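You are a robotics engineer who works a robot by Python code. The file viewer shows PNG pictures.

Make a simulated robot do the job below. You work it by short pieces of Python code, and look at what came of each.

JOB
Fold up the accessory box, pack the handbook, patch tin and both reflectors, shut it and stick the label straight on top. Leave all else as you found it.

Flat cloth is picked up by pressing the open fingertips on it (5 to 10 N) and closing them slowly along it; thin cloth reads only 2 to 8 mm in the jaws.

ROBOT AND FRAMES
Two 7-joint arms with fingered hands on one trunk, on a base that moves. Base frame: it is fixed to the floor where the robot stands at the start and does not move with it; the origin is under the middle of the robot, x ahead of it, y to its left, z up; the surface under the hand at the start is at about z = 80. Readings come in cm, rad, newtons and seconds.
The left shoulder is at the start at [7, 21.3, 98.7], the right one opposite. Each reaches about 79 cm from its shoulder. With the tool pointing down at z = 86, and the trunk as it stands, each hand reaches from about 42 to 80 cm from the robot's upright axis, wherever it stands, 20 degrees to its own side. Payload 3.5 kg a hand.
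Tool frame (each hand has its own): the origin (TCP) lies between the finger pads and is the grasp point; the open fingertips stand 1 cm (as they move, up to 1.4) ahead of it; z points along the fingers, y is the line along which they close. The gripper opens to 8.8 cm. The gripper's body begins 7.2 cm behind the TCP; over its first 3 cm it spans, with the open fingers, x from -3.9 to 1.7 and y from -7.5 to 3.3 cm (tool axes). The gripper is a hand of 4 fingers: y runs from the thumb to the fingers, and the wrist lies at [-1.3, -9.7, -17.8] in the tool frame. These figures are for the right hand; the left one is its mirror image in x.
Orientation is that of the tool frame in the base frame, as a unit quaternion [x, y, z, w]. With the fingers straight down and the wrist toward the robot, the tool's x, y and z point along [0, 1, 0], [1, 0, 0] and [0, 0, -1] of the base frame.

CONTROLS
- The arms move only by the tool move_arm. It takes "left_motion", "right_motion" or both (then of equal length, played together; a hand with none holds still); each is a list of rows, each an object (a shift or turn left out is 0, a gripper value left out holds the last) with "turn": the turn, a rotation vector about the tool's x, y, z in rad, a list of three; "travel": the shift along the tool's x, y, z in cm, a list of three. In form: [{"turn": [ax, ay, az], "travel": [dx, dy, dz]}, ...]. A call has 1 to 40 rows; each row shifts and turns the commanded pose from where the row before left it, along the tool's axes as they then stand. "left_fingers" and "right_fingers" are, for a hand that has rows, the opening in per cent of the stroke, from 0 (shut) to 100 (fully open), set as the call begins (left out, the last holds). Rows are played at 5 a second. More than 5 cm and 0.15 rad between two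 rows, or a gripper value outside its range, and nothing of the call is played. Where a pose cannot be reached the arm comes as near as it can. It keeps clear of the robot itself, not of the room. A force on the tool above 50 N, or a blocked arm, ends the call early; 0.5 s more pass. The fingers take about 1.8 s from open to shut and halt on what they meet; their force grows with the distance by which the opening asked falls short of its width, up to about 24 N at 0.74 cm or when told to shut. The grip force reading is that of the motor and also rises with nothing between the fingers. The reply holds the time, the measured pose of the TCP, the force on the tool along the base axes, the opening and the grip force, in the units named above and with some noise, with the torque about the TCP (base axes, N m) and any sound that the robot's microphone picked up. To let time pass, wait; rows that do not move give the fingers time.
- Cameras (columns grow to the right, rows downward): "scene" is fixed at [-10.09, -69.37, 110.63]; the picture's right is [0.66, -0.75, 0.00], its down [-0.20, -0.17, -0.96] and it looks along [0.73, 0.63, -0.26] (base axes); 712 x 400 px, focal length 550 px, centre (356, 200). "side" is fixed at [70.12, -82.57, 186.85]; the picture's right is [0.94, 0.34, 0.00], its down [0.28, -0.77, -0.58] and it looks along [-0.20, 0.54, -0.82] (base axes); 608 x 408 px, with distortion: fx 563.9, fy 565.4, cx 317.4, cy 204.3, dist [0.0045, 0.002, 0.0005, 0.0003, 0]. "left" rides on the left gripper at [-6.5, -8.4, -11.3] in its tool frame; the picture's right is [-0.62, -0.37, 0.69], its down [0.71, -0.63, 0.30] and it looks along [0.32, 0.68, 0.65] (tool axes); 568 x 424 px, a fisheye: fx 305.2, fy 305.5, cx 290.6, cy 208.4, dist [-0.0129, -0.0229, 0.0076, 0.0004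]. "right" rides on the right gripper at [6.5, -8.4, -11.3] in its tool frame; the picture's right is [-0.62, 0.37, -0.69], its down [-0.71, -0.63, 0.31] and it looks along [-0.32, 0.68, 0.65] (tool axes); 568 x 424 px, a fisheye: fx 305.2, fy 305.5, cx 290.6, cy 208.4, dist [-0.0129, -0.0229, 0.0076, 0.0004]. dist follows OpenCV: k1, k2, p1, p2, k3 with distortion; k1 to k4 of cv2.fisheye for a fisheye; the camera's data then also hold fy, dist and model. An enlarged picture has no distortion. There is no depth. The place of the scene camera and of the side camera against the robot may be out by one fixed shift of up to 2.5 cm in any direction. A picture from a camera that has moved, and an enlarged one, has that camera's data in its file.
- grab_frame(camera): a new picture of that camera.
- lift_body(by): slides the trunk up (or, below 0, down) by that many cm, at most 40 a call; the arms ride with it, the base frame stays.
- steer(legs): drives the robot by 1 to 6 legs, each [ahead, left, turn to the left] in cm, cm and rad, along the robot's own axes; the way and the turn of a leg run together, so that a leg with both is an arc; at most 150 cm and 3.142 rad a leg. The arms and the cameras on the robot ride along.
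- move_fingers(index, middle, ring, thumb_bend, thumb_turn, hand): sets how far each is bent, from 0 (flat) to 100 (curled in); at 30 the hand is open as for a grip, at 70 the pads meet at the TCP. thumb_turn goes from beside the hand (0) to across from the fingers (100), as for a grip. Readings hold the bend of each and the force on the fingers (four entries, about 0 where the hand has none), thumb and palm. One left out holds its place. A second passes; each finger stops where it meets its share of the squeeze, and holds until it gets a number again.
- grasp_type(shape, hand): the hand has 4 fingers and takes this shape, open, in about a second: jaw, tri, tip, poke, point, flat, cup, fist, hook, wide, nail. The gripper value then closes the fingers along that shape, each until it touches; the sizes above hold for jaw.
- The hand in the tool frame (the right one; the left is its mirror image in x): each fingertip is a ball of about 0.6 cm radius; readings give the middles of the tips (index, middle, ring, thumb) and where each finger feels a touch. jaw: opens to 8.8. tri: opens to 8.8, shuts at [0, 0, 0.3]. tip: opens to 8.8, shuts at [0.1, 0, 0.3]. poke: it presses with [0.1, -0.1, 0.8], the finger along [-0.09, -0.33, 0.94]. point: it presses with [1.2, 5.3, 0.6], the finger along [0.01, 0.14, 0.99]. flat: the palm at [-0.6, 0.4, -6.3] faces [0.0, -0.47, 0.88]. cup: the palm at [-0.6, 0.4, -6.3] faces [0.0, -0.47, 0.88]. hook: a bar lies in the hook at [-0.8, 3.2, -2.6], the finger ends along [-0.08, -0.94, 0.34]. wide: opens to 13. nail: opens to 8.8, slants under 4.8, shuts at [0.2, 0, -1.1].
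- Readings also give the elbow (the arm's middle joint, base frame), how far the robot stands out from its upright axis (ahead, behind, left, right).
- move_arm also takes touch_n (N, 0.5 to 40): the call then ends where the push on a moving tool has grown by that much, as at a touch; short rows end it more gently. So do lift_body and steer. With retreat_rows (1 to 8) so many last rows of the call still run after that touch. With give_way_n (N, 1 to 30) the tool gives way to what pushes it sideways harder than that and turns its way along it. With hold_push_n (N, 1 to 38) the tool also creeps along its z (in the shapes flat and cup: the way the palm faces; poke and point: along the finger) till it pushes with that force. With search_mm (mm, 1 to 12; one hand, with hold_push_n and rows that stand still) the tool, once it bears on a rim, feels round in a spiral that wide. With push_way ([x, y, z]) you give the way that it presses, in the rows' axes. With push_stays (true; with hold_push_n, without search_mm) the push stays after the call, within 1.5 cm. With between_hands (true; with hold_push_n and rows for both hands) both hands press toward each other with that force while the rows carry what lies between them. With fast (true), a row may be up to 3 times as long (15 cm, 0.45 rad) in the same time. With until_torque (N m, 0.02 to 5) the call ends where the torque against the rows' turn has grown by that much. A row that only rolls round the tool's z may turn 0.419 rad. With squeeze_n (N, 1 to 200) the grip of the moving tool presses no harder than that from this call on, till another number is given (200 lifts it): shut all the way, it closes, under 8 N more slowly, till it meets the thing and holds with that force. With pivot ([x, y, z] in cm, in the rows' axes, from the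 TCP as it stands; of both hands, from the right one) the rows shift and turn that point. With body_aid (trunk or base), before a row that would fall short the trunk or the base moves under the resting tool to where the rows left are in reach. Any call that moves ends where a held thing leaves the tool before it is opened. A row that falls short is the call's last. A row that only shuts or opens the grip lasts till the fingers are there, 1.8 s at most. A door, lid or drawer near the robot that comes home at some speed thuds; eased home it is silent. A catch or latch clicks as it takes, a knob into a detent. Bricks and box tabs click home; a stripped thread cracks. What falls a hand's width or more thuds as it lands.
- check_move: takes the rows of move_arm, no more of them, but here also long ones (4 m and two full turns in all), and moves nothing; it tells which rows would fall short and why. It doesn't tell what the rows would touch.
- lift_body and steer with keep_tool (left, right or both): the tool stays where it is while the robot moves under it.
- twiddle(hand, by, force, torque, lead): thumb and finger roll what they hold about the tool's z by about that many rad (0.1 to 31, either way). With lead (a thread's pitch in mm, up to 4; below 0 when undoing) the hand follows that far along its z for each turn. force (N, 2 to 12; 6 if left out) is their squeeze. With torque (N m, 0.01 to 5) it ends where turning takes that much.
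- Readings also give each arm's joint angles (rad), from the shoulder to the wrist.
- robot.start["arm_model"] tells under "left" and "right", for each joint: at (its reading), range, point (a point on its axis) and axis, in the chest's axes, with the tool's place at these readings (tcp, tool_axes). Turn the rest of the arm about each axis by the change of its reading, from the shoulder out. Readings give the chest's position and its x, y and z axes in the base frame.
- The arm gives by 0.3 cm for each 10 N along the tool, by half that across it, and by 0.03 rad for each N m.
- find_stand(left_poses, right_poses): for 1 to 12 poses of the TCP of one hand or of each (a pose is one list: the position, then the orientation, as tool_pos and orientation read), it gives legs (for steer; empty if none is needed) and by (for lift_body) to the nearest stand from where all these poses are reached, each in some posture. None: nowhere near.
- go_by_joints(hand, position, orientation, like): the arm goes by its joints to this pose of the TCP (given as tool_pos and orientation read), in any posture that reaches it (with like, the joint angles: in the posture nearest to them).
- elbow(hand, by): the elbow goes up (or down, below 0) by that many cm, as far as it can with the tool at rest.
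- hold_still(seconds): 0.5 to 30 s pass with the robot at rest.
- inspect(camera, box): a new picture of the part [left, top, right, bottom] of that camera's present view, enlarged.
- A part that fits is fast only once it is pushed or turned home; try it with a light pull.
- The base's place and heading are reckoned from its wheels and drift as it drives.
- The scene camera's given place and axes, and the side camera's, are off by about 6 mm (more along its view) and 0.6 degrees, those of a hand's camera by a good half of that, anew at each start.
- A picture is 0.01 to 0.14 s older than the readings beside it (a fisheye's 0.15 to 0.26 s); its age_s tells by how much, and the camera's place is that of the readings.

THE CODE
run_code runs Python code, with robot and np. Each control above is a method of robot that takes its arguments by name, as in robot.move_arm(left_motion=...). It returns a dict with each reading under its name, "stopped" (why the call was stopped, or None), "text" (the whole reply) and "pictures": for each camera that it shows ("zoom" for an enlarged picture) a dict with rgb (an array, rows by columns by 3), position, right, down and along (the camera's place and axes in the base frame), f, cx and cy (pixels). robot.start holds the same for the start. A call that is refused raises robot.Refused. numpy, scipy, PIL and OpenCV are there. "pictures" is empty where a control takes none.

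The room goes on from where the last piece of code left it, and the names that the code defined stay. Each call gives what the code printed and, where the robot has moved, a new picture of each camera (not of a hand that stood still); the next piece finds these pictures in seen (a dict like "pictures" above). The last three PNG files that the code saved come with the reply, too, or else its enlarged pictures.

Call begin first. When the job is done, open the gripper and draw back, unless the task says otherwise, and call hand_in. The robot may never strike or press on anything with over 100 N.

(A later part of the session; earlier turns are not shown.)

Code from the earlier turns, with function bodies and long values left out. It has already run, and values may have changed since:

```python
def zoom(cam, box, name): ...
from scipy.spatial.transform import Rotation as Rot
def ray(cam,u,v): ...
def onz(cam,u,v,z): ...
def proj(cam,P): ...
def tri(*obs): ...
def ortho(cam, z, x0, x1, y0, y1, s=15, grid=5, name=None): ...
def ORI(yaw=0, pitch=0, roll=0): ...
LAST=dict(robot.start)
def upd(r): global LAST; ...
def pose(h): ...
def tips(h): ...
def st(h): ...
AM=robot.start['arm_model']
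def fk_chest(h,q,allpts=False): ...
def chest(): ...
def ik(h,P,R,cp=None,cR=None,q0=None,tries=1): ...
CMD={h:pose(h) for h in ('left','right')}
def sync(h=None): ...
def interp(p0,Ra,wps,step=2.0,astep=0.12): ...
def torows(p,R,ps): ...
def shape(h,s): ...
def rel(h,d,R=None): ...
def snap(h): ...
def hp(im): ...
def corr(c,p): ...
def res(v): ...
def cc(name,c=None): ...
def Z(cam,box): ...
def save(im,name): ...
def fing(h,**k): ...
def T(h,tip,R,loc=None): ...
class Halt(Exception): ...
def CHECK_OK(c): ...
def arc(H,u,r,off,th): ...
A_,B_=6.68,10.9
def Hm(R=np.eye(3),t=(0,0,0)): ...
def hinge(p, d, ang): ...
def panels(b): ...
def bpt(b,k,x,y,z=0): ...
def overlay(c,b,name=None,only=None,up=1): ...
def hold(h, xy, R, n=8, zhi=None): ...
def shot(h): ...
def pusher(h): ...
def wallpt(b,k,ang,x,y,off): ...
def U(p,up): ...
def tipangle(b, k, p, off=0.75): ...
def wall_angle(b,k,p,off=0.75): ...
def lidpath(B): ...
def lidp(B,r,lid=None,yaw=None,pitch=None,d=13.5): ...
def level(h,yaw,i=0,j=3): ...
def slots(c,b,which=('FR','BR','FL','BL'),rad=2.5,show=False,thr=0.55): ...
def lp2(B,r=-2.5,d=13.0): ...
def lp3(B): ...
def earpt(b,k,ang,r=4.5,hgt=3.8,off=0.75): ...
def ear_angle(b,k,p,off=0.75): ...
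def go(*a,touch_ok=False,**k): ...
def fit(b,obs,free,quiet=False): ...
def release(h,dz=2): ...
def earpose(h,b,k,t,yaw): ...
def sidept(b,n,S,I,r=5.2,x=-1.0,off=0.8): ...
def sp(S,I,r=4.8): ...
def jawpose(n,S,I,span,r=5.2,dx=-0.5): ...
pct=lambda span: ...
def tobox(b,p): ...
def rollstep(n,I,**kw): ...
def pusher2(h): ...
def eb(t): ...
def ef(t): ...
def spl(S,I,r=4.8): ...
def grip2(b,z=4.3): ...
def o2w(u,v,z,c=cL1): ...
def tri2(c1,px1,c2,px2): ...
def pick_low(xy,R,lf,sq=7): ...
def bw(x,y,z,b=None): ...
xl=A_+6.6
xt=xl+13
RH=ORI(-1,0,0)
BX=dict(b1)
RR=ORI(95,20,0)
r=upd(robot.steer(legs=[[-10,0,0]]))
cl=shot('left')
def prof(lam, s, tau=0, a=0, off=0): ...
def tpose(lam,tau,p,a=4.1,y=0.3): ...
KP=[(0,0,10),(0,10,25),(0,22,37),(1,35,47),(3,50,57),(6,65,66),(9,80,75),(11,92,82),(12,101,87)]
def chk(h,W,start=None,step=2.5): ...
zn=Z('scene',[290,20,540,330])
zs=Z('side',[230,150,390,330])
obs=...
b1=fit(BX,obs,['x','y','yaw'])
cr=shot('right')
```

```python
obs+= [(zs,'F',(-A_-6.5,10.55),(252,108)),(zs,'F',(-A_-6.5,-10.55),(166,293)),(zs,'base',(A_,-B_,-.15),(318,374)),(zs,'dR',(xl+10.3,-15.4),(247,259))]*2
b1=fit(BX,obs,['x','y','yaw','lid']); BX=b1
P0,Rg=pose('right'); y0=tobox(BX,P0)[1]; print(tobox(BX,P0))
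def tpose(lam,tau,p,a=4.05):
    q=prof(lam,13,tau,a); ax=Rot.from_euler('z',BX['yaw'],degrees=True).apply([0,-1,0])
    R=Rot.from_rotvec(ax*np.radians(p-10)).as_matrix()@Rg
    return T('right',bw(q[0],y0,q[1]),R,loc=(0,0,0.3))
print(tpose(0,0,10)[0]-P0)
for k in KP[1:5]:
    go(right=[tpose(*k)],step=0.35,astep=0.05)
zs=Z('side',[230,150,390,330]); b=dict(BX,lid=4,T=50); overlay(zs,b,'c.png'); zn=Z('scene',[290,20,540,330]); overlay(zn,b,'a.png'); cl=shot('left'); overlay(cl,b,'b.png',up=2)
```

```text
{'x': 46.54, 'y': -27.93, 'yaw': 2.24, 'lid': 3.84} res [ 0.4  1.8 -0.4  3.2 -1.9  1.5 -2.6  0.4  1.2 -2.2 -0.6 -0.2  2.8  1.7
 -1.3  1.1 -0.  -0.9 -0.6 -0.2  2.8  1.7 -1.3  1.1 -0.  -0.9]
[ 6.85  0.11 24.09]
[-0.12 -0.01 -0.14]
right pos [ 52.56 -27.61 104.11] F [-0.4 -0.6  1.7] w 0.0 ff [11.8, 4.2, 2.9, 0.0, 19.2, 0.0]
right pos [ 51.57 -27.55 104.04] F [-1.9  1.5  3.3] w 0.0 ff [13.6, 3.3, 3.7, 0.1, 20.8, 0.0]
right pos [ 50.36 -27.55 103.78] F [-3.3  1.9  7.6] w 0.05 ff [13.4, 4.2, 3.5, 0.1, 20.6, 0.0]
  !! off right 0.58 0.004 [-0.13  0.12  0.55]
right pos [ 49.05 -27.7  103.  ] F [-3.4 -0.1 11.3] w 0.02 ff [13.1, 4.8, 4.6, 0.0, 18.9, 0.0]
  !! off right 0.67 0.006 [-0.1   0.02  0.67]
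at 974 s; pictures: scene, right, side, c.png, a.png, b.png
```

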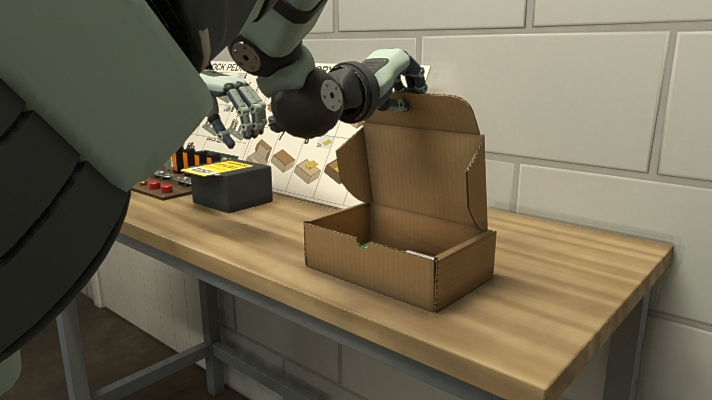

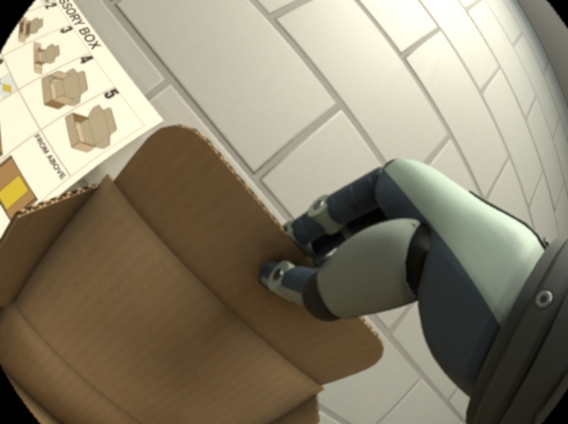

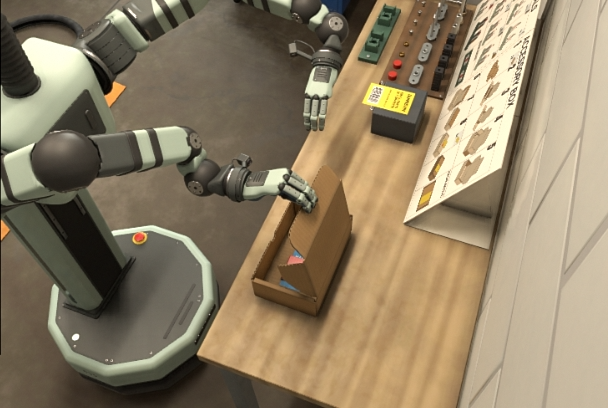

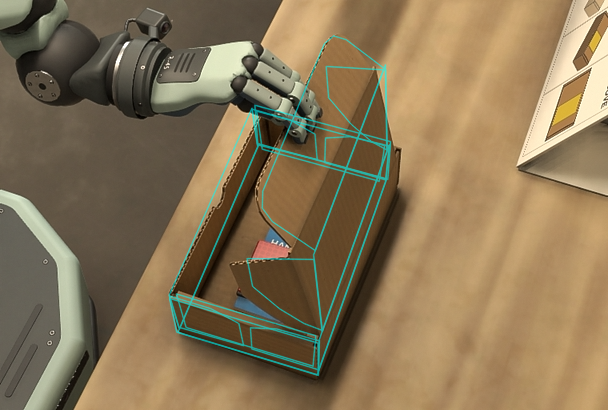

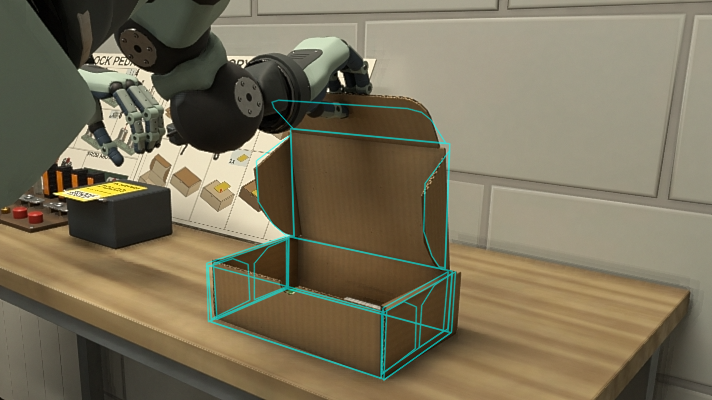

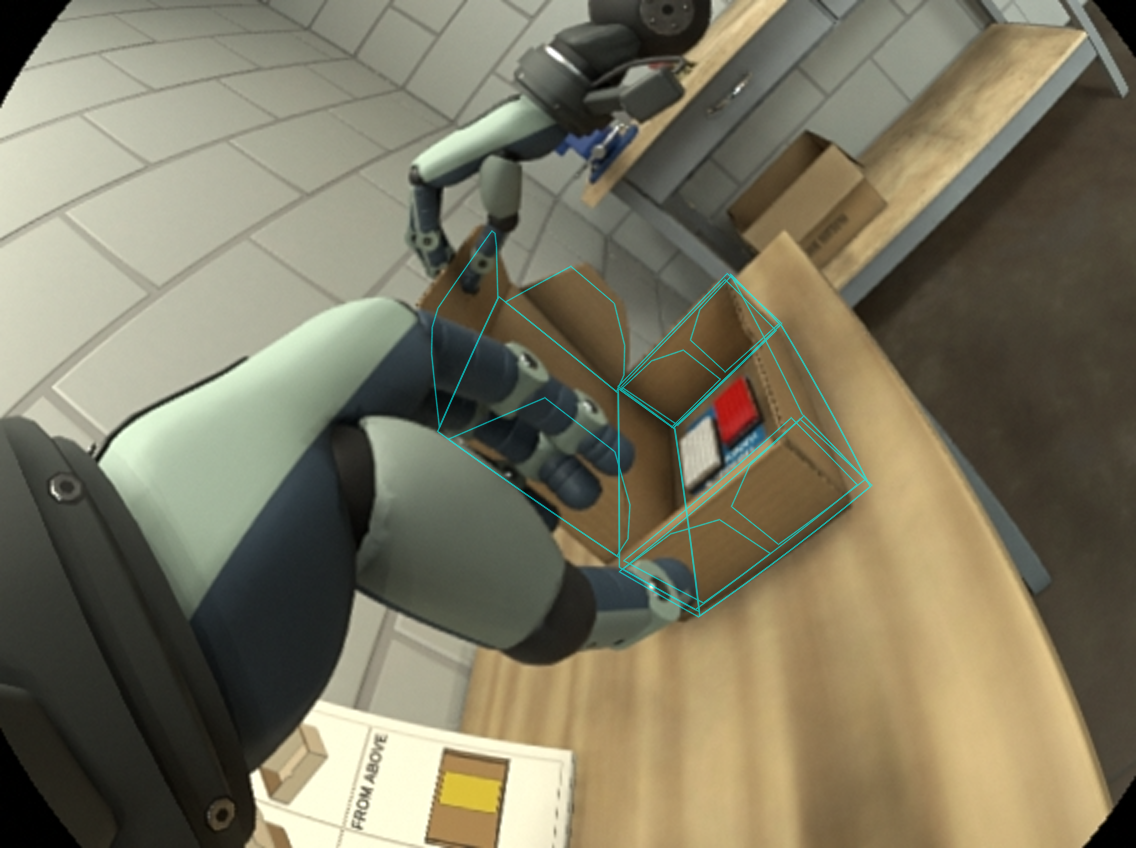

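```python
obs=[(zs,'F',(-A_-6.5,-10.55),(171,290)),(zs,'base',(A_,-B_,-.15),(320,375)),(zs,'SL',(6.8,17.5),(399,148)),(zs,'dR',(xl+10.3,-15.4),(231,263)),(zs,'T',(xt,-9.35),(291,250)),
(cl,'base',(-A_,B_,-.15),U((852,505),2)),(cl,'F',(-A_-6.5,10.55),U((775,430),2)),(cl,'dR',(xl+10.3,-15.4),U((585,263),2)),(zn,'T',(xt+4.3,-9.35),(432,112))]
b1=fit(dict(BX,lid=10,T=30),obs,['x','y','yaw','lid','T']); BX=b1
overlay(zs,b1,'c.png')
RHL=ORI(BX['yaw']-90,0,18)
go(left=[(bw(-6,10.6,11.5),RHL)],lf=30,step=1.5,pad=3)
cl=shot('left'); overlay(cl,b1,'b.png',up=2)
```

```text
{'x': 47.28, 'y': -28.02, 'yaw': -0.55, 'lid': 13.02, 'T': 18.77} res [ 1.3  3.  -2.7  4.9  2.6  0.4  1.5 -1.9  1.2 -1.1  1.4 -0.5  4.7  1.2
  3.2 -0.3 -1.8 -1.4]
left pos [ 41.05 -17.11  91.52] F [-0.2 -0.7 -0.5] w 2.65 ff [0.0, 0.0, 0.0, 0.0, 0.0, 0.0]
at 977 s; pictures: scene, left, side, c.png, b.png
```

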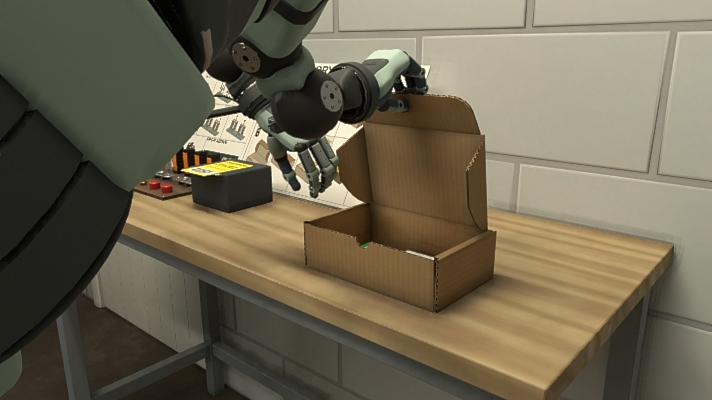

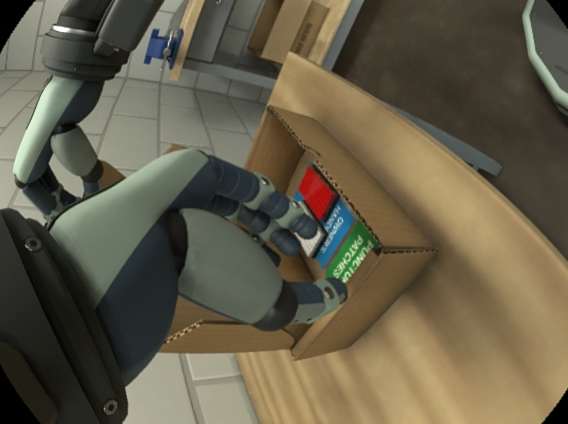

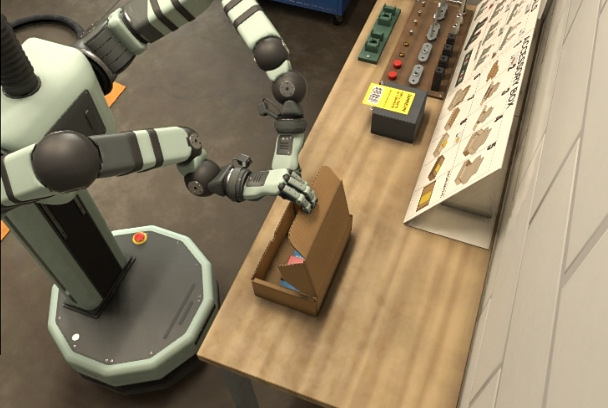

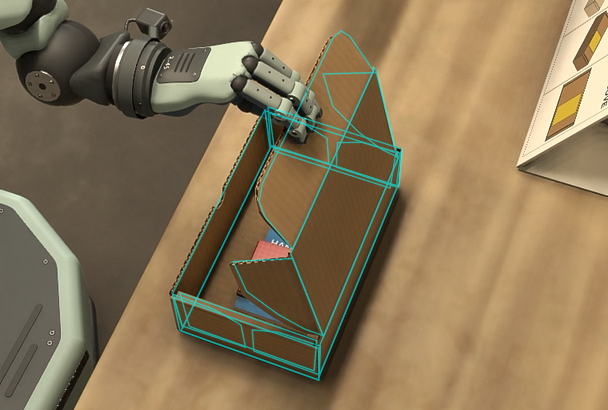

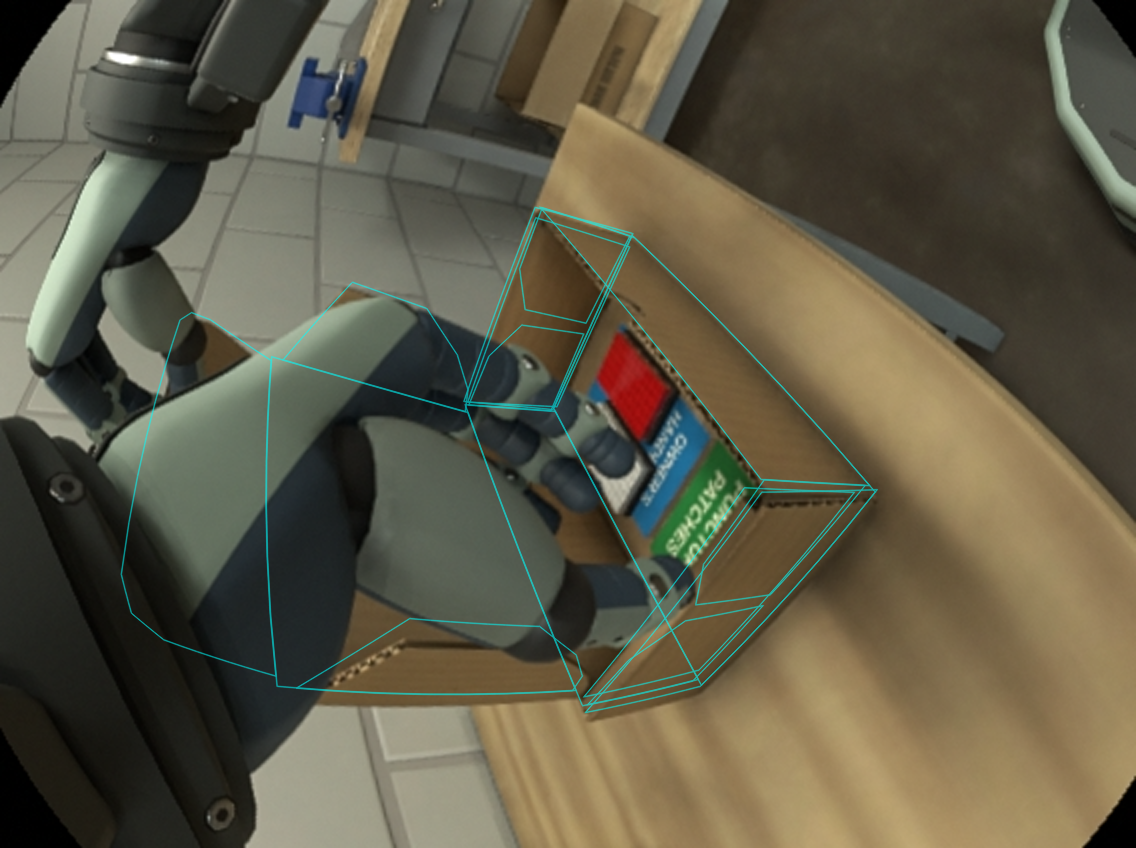

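```python
go(left=[(bw(-5.2,10.75,8.5),RHL)],step=1,quiet=True)
go(left=[(bw(-4.3,10.75,5.0),RHL)],step=0.4,touch_n=2)
go(left=[],lf=0,pad=6,squeeze_n=14)
for i in range(2): go(left=[],pad=5,hold_push_n=5,push_stays=True,push_way=list(RHL.T@np.array([0,0,-1.])))
def state(a=4.05):
    p,R=pose('right'); q=tobox(BX,p+R@np.array([0,0,0.3])); v=np.array([q[0]-6.78,q[2]+0.15-6.75]); d=np.linalg.norm(v)
    tau=np.degrees(np.arccos(np.clip((d*d-169-a*a)/(26*a),-1,1))); lam=np.degrees(np.arctan2(-v[0],v[1])-np.arctan2(a*np.sin(np.radians(tau)),13+a*np.cos(np.radians(tau))))
    return round(lam,1),round(tau,1)
print(state()); y0=tobox(BX,pose('right')[0])[1]
def tpose(lam,tau,p,a=4.05):
    q=prof(lam,13,tau,a); ax=Rot.from_euler('z',BX['yaw'],degrees=True).apply([0,-1,0])
    R=Rot.from_rotvec(ax*np.radians(p-57)).as_matrix()@Rg2
    return T('right',bw(q[0],y0,q[1]),R,loc=(0,0,0.3))
Rg2=CMD['right'][1]
for k in [(5,58,60),(5,70,68),(6,80,75)]:
    go(right=[tpose(*k)],step=0.25,astep=0.04); print(state())
    if np.linalg.norm(LAST['right_contact_force'])>18: raise Halt('force')
zs=Z('side',[230,150,390,330]); b=dict(BX,lid=state()[0]+1,T=state()[1]); overlay(zs,b,'c.png'); zn=Z('scene',[290,20,540,330]); overlay(zn,b,'a.png')
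```

```text
left pos [ 43.29 -17.22  84.99] F [0.2 0.2 0.2] w 2.65 ff [0.0, 0.1, 0.0, 0.0, 0.0, 0.1]
left pos [ 43.27 -17.26  85.02] F [ 0.  -0.4  0.5] w 0.66 ff [5.6, 4.3, 2.5, 0.0, 11.7, 0.0]
left pos [ 43.18 -17.18  84.99] F [-0.6 -0.4  5.7] w 0.65 ff [5.9, 4.5, 2.4, 0.1, 13.0, 0.0]
left pos [ 43.18 -17.18  84.99] F [-0.6  0.8  5.2] w 0.65 ff [5.9, 4.5, 2.4, 0.0, 13.0, 0.0]
(np.float64(8.7), np.float64(33.8))
right pos [ 48.95 -27.64 102.29] F [-1.7  3.   8.4] w 0.01 ff [10.0, 5.6, 3.5, 0.0, 13.5, 0.0]
  !! off right 0.62 0.007 [-0.11  0.09  0.6 ]
(np.float64(7.4), np.float64(44.5))
right pos [ 48.67 -27.78 101.25] F [-2.4  0.1  7. ] w 0.0 ff [11.9, 4.4, 2.4, 0.1, 13.1, 0.1]
(np.float64(5.9), np.float64(63.0))
right pos [ 48.16 -27.77 100.39] F [-2.9  1.6  5. ] w 0.0 ff [12.5, 4.0, 1.7, 0.0, 12.9, 0.0]
(np.float64(7.1), np.float64(73.4))
at 990 s; pictures: scene, right, left, side, c.png, a.png
```

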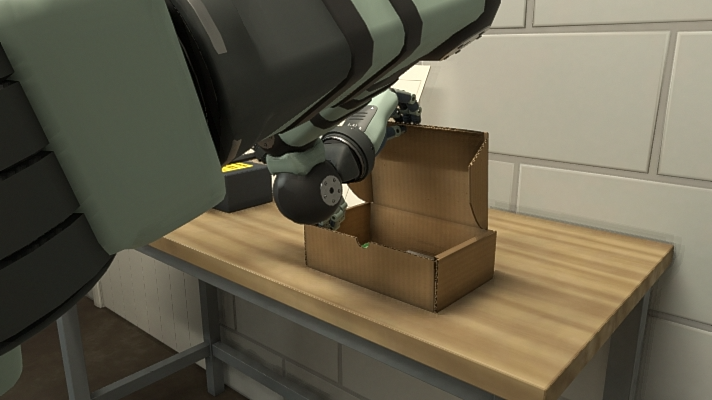

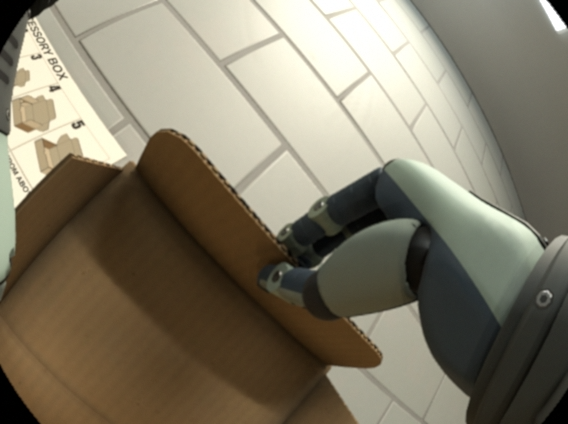

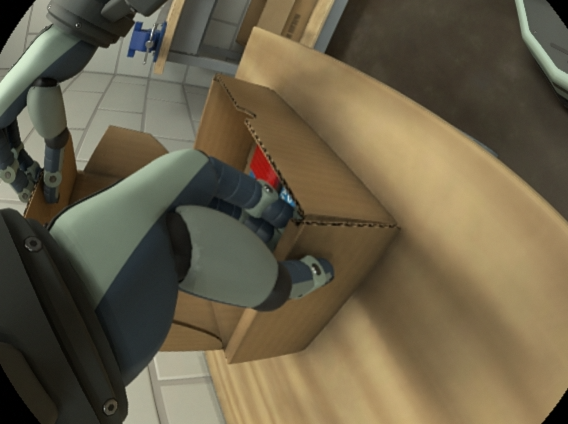

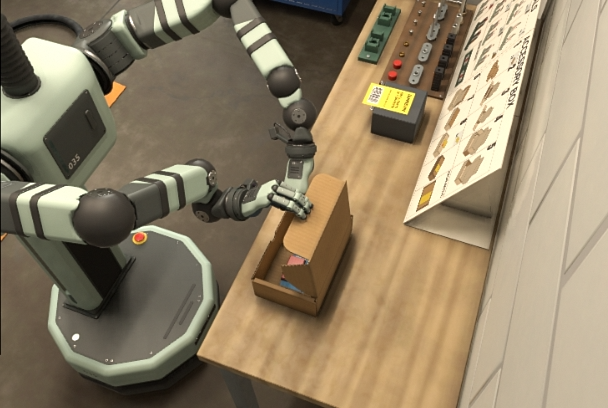

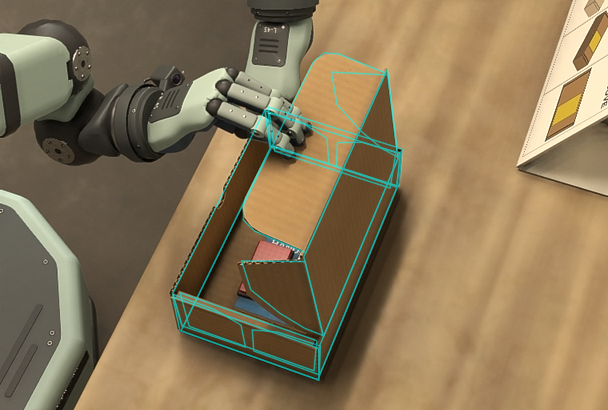

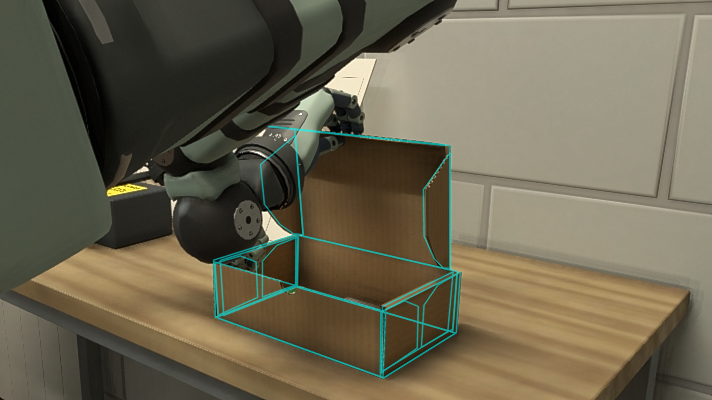

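```python
for k in [(6,92,77),(6,103,79)]:
    go(right=[tpose(*k)],step=0.25,astep=0.04); print(state(),LAST['left_contact_force'])
zs=Z('side',[230,150,390,330]); b=dict(BX,lid=state()[0]+1,T=state()[1]); overlay(zs,b,'c.png'); zn=Z('scene',[290,20,540,330]); overlay(zn,b,'a.png')
```

```text
right pos [ 48.36 -27.74  99.47] F [-2.3  0.2  6.9] w 0.0 ff [14.8, 3.5, 1.4, 0.0, 13.4, 0.0]
(np.float64(6.1), np.float64(87.8)) [-0.1, 0.1, 4.2]
right pos [ 48.43 -27.71  98.91] F [-2.2  1.5  7.9] w 0.0 ff [17.0, 5.9, 1.4, 0.0, 15.4, 0.0]
  !! off right 0.52 0.014 [-0.15  0.02  0.49]
(np.float64(6.1), np.float64(95.6)) [-0.2, -0.1, 5.1]
at 993 s; pictures: scene, right, side, c.png, a.png
```

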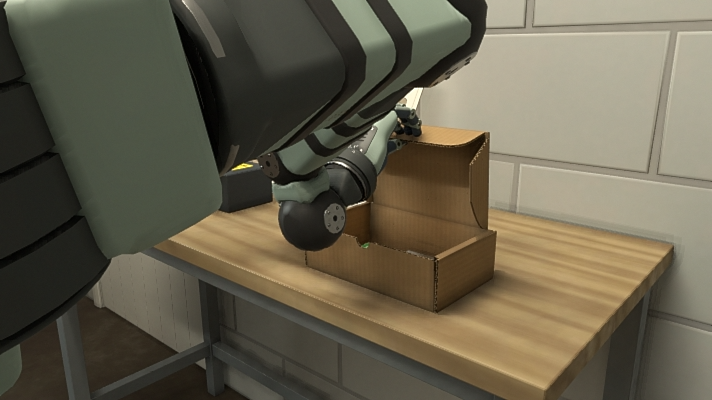

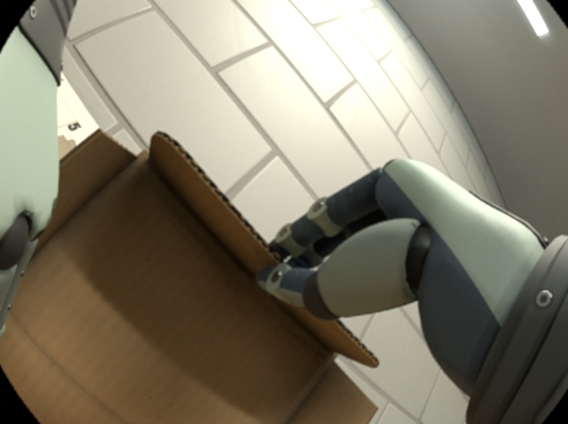

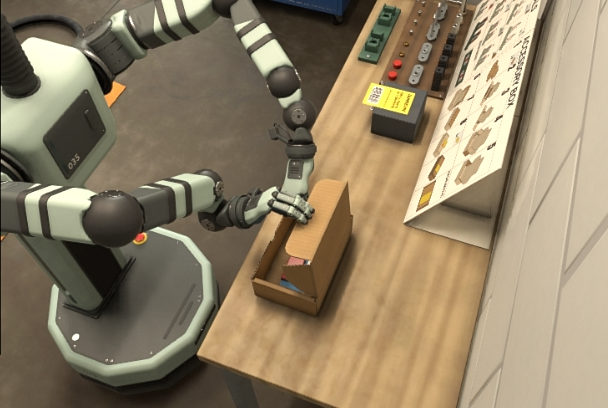

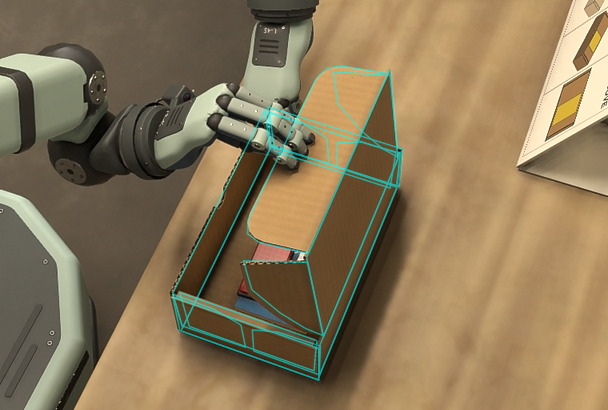

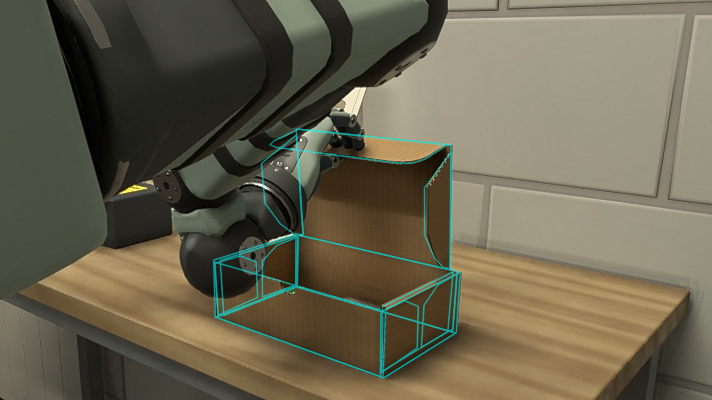

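```python
go(right=[tpose(6,107,80)],step=0.25,astep=0.04); print(state())
go(right=[tpose(6,80,74),tpose(5,64,68)],step=0.35,astep=0.05); print(state())
go(right=[],rf=35,pad=4,okstop=True); sync('right')
Rn=CMD['right'][1]
go(right=[(CMD['right'][0]-Rn[:,2]*6,Rn)],step=0.8,okstop=True,pad=2)
b=dict(BX,lid=5,T=62)
zs=Z('side',[230,150,390,330]); overlay(zs,b,'c.png'); zn=Z('scene',[290,60,540,330]); overlay(zn,b,'a.png'); cr=shot('right'); overlay(cr,b,'b.png',up=2)
```

```text
right pos [ 48.53 -27.57  98.66] F [-1.6 -0.1  9.6] w 0.0 ff [17.0, 8.1, 1.3, 0.0, 16.3, 0.0]
  !! off right 0.56 0.017 [-0.15  0.16  0.51]
(np.float64(5.9), np.float64(99.4))
right pos [ 48.98 -27.78 101.31] F [-0.3  1.6 -0.6] w 0.0 ff [11.2, 2.3, 0.7, 0.0, 13.7, 0.0]
(np.float64(4.6), np.float64(63.8))
right pos [ 48.97 -27.76 101.22] F [ 0.5  0.4 -0.1] w 2.94 ff [0.0, 0.0, 0.0, 0.0, 0.0, 0.0]
right pos [ 43.32 -28.02 103.57] F [-0.3 -0.3 -0.4] w 2.94 ff [0.1, 0.1, 0.1, 0.0, 0.1, 0.0]
at 1000 s; pictures: scene, right, side, c.png, a.png, b.png
```

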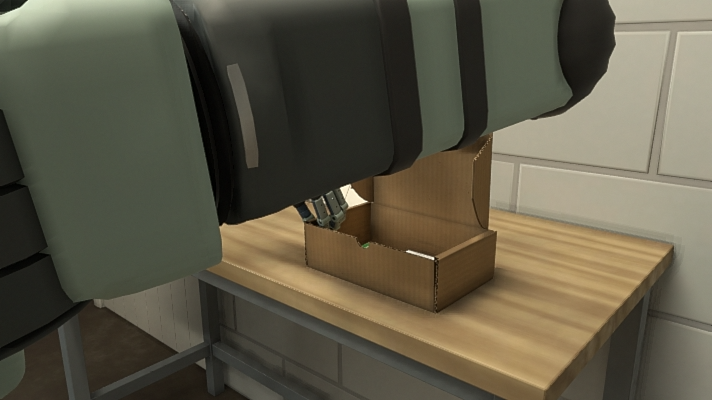

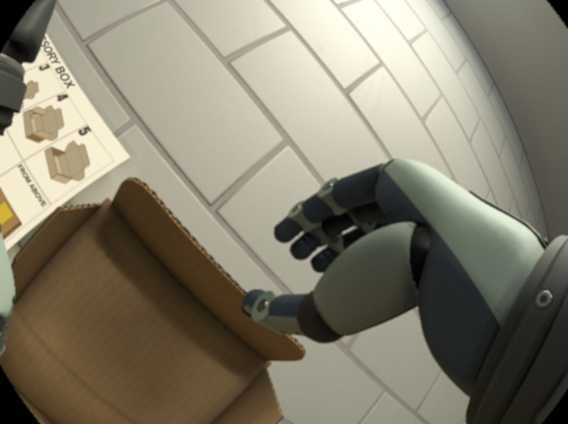

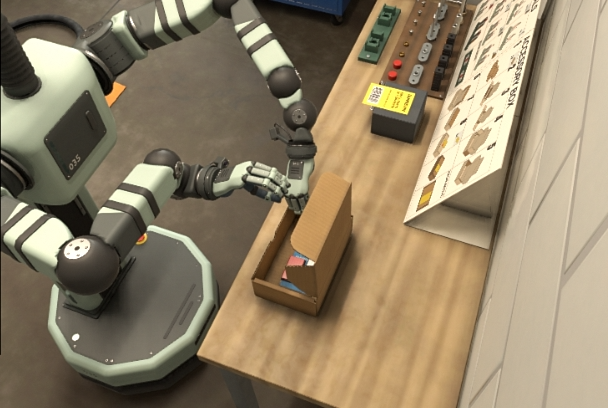

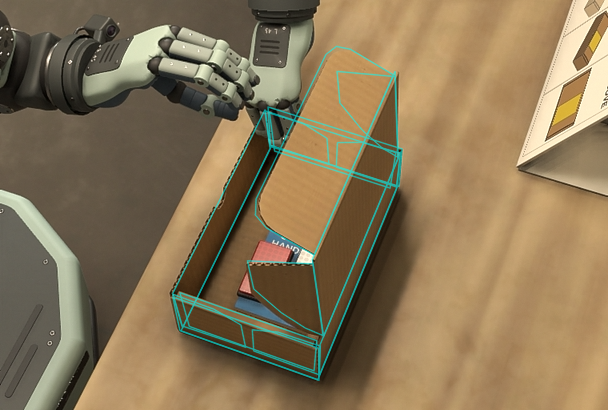

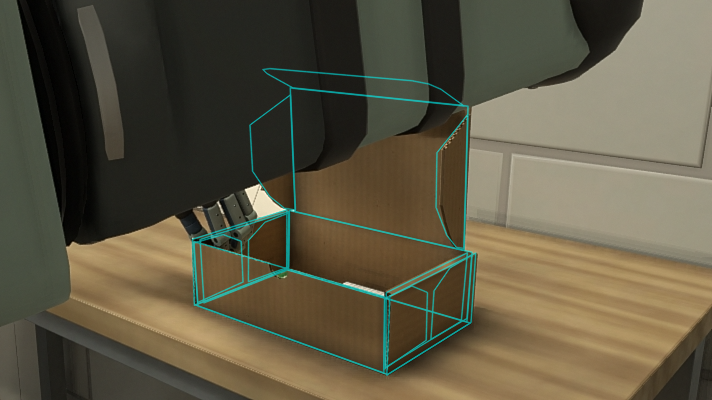

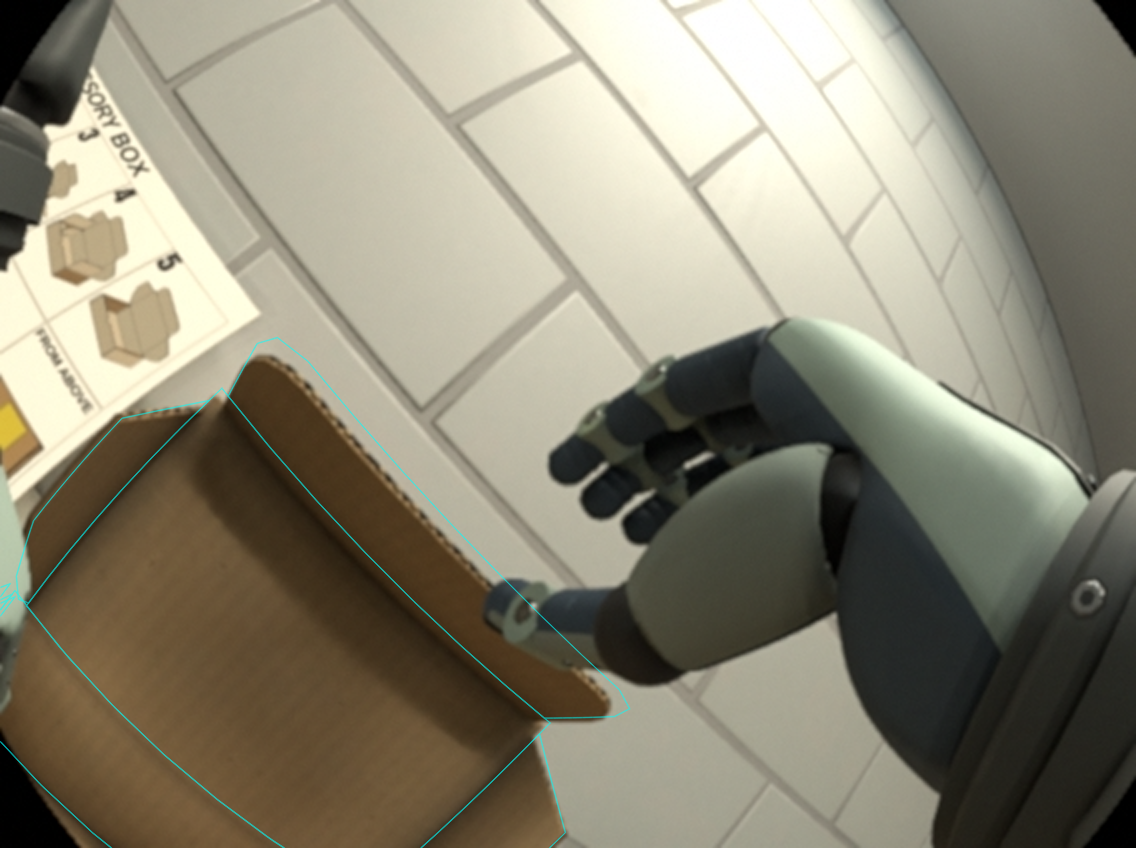

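```python
BX.update(lid=5,T=67)
RB=ORI(BX['yaw'],0)
go(right=[(bw(-4,0,28),ORI(0,35)),(bw(2.5,0,28),RB)],rf=100,step=2)
go(left=[],lf=32,pad=4,okstop=True); sync('left')
go(left=[(bw(-6,10.75,10.5),RHL)],step=0.8,okstop=True)
RA=ORI(-52,10)
go(left=[(bw(-5,18,13),RA)],step=1.5)
pusher('left'); sync('left')
go(left=[T('left',bw(2.5,13,10.5),RA)],step=1.2,pad=3)
cl=shot('left'); overlay(cl,BX,'b.png',up=2); zs=Z('side',[230,150,390,330]); overlay(zs,BX,'c.png')
print(LAST['left_joint angles'])
```

```text
Traceback (most recent call last):
  File "code138", line 3, in <module>
    go(right=[(bw(-4,0,28),ORI(0,35)),(bw(2.5,0,28),RB)],rf=100,step=2)
    ~~^^^^^^^^^^^^^^^^^^^^^^^^^^^^^^^^^^^^^^^^^^^^^^^^^^^^^^^^^^^^^^^^^
  File "code57", line 4, in go
    r=_go2(*a,**k)
  File "code20", line 13, in go
    if 'short' in c and not CHECK_OK(c): raise Halt('CHECK: '+c)
                                         ^^^^^^^^^^^^^^^^^^^^^^^
Halt: CHECK: right hand would fall short: row 10, 11 (row 10: joint 3, 7 at its end (1 is at the shoulder); short by 0.6 cm and 0.052 rad; another posture of the arm reaches the last pose; with body_aid the robot looks for a place from which the rows are in reach)
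right fingertips at the last pose, as now bent (base frame): [[51.8, -27.6, 107.7], [51.8, -29.1, 107.7], [51.8, -30.4, 108.1], [47.5, -28.0, 107.8]]
at 1000 s; pictures: scene, side
```

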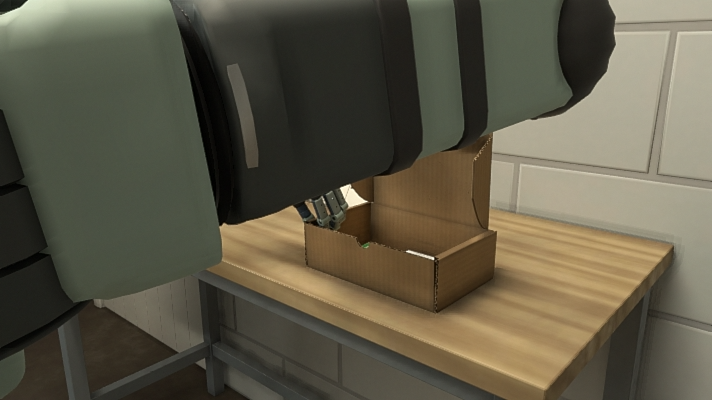

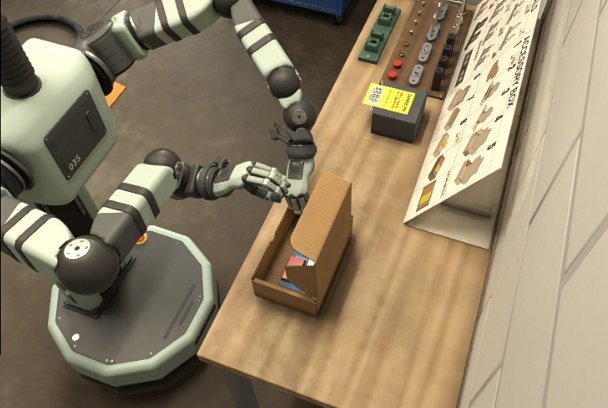

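```python
print(LAST['right_joint angles'],LAST['right_elbow'],AM['right']['range'])
print(chk('right',[((36,-38,108),ORI(15,50))]))
```

```text
[1.712, 0.288, 1.482, 1.997, 1.14, 1.74, -0.401] [22.6, -55.47, 110.0] [[-1.15192, 2.96706], [-0.40143, 2.56563], [-2.56563, 2.56563], [0.03491, 2.51327], [-1.46608, 1.46608], [-2.00713, 2.00713], [-3.00197, 3.00197]]
('right hand would fall short: row 6 (row 6: joint 3, 7 at its end (1 is at the shoulder); short by 1.2 cm and 0.035 rad; another posture of the arm reaches the last pose; with body_aid the robot looks for a place from which the rows are in reach)\nright fingertips at the last pose, as now bent (base frame): [[37.3, -37.1, 109.4], [37.7, -38.6, 109.4], [37.8, -39.9, 109.7], [34.7, -38.3, 106.2]]', 6)
at 1000 s; pictures: scene, side
```

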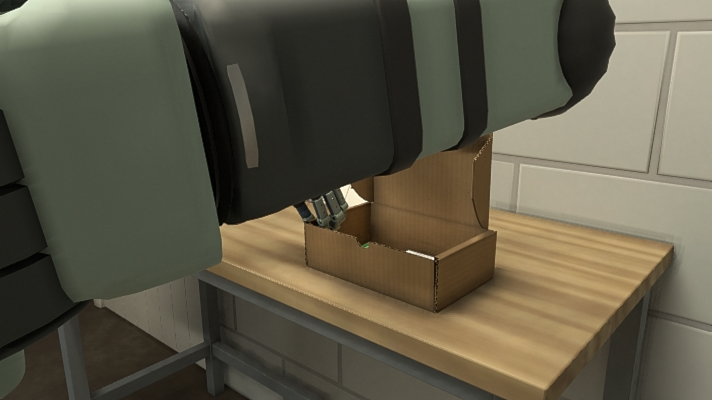

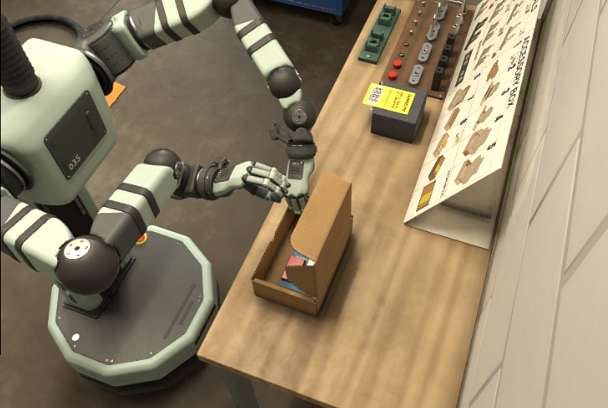

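```python
print(LAST['chest position'])
r=upd(robot.elbow(hand='right',by=12)); print(r['stopped'],LAST['right_joint angles'],LAST['right_elbow'],pose('right')[0]); sync('right')
print(chk('right',[(bw(-4,0,28),ORI(0,35)),(bw(2.5,0,28),RB)],step=2))
```

```text
[-13.04, -28.63, 106.2]
None [2.229, -0.11, 0.408, 1.988, -1.222, 1.756, -1.593] [18.78, -45.38, 122.08] [ 43.32 -27.92 103.64]
('right hand would fall short: row 9, 10 (row 9: joint 3, 7 at its end (1 is at the shoulder); short by 0.4 cm and 0.035 rad; another posture of the arm reaches the last pose; with body_aid the robot looks for a place from which the rows are in reach)\nright fingertips at the last pose, as now bent (base frame): [[51.9, -27.7, 107.5], [51.8, -29.2, 107.5], [51.9, -30.5, 107.9], [47.6, -28.1, 107.6]]', 10)
at 1003 s; pictures: scene, side
```

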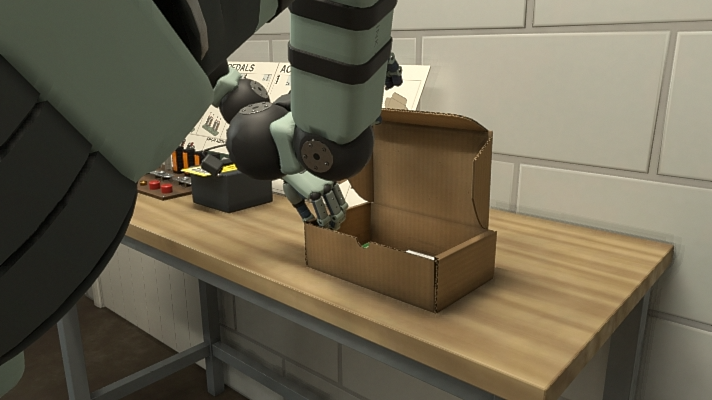

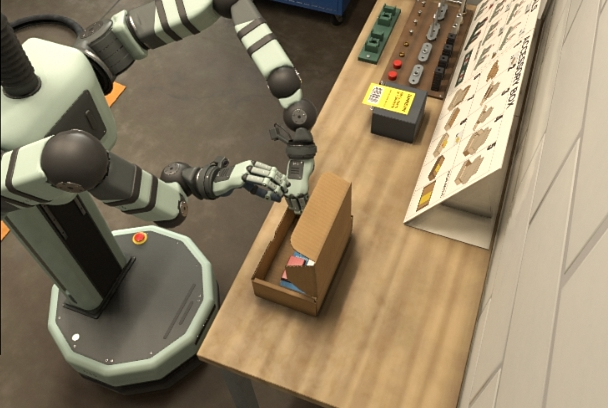

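```python
goal=(bw(2.5,0,28),RB)
for nm,W in {'a':[(bw(-4,0,28),ORI(25,35)),(bw(0,0,28),ORI(25,0)),goal],
 'b':[(bw(-4,0,28),ORI(-20,35)),(bw(0,0,28),ORI(-20,0)),goal],
 'c':[(bw(-3,0,28),ORI(0,65)),(bw(4,0,28),ORI(0,55)),(bw(5,0,28),ORI(0,20)),goal],
 'd':[(bw(-4,0,25),ORI(0,35)),(bw(-1,0,25.5),ORI(0,0)),(bw(2.5,0,25.5),RB)],
 'e':[(bw(-6,-8,26),ORI(30,40)),(bw(-4,-8,26),ORI(30,5)),(bw(2.5,0,26),RB)]}.items():
    print(nm,chk('right',W,step=2)[0][:150])
```

```text
a every row is in reach
right fingertips at the last pose, as now bent (base frame): [[51.9, -27.7, 107.5], [51.9, -29.2, 107.5], [51.9, -30.5, 107.9], 
b right hand would fall short: row 9 (row 9: joint 6 at its end (1 is at the shoulder); short by 0.7 cm and 0.122 rad; another posture of the arm reache
c every row is in reach
right fingertips at the last pose, as now bent (base frame): [[51.9, -27.7, 107.5], [51.8, -29.2, 107.5], [51.9, -30.5, 107.9], 
d right hand would fall short: row 11, 12 (row 11: joint 3, 6, 7 at its end (1 is at the shoulder); short by 1.1 cm and 0.017 rad; another posture of th
e every row is in reach
right fingertips at the last pose, as now bent (base frame): [[51.9, -27.7, 105.5], [51.8, -29.2, 105.5], [51.9, -30.5, 105.9],
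at 1003 s; pictures: scene, side
```

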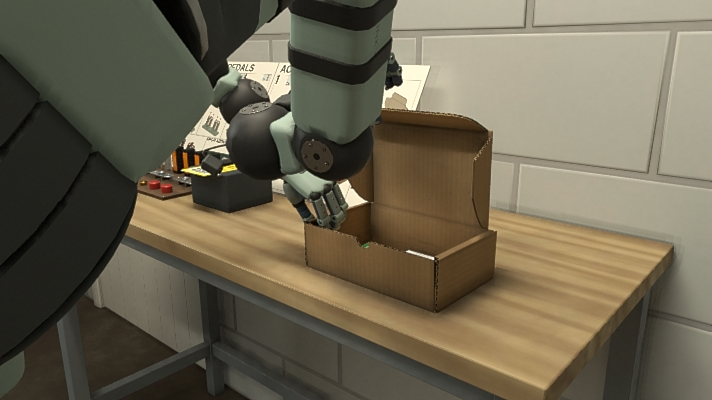

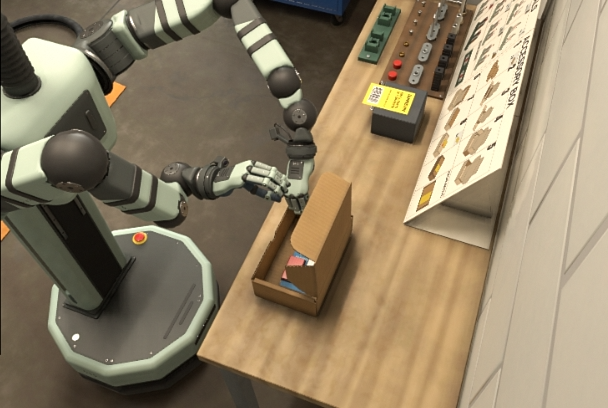

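```python
go(right=[(bw(-6,-8,26),ORI(30,40)),(bw(-4,-8,26),ORI(30,5)),(bw(2.5,0,26),RB)],step=2)
go(right=[],rf=100,pad=3); print(LAST['right_joint angles'],LAST['right_elbow'])
go(left=[],lf=32,pad=4,okstop=True); sync('left')
go(left=[(bw(-6,10.75,10.5),RHL)],step=0.8,okstop=True)
RA=ORI(-52,10)
go(left=[(bw(-5,18,13),RA)],step=1.5)
pusher('left'); sync('left')
go(left=[T('left',bw(2.5,13,10.5),RA)],step=1.2,pad=3)
cl=shot('left'); overlay(cl,BX,'b.png',up=2); zs=Z('side',[230,150,390,330]); overlay(zs,BX,'c.png')
print(LAST['left_joint angles'])
```

```text
right pos [ 49.84 -28.23 105.87] F [-0.9 -0.2 -0.4] w 2.94 ff [0.1, 0.0, 0.0, 0.1, 0.1, 0.0]
right pos [ 49.82 -28.21 105.88] F [-0.2  0.1  0.4] w 7.99 ff [0.0, 0.1, 0.0, 0.0, 0.1, 0.1]
[2.217, -0.195, 1.08, 0.672, 1.255, -0.375, -0.627] [17.36, -41.48, 122.18]
left pos [ 43.18 -17.22  84.69] F [ 0.  -0.4  0. ] w 2.96 ff [0.0, 0.1, 0.0, 0.1, 0.0, 0.1]
left pos [ 41.39 -17.19  90.38] F [-0.1  0.1 -0.1] w 2.96 ff [0.0, 0.0, 0.0, 0.1, 0.1, 0.1]
left pos [42.64 -9.87 92.9 ] F [-0.5  0.2 -0.1] w 2.96 ff [0.1, 0.1, 0.1, 0.1, 0.0, 0.0]
[[-0.43, 4.93, 0.13], [0.83, -0.63, -4.82], [2.07, -0.78, -5.16], [-1.81, 3.07, -3.02]] [31.0, 100.0, 100.0, 100.0, 83.0]
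left pos [ 47.19 -11.27  89.8 ] F [-0.2  0.2  0.3] w 2.45 ff [0.1, 0.0, 0.1, 0.0, 0.1, 0.0]
[2.03, 0.757, 0.944, 1.487, 0.417, -0.412, -1.47]
at 1028 s; pictures: scene, right, left, side, b.png, c.png
```

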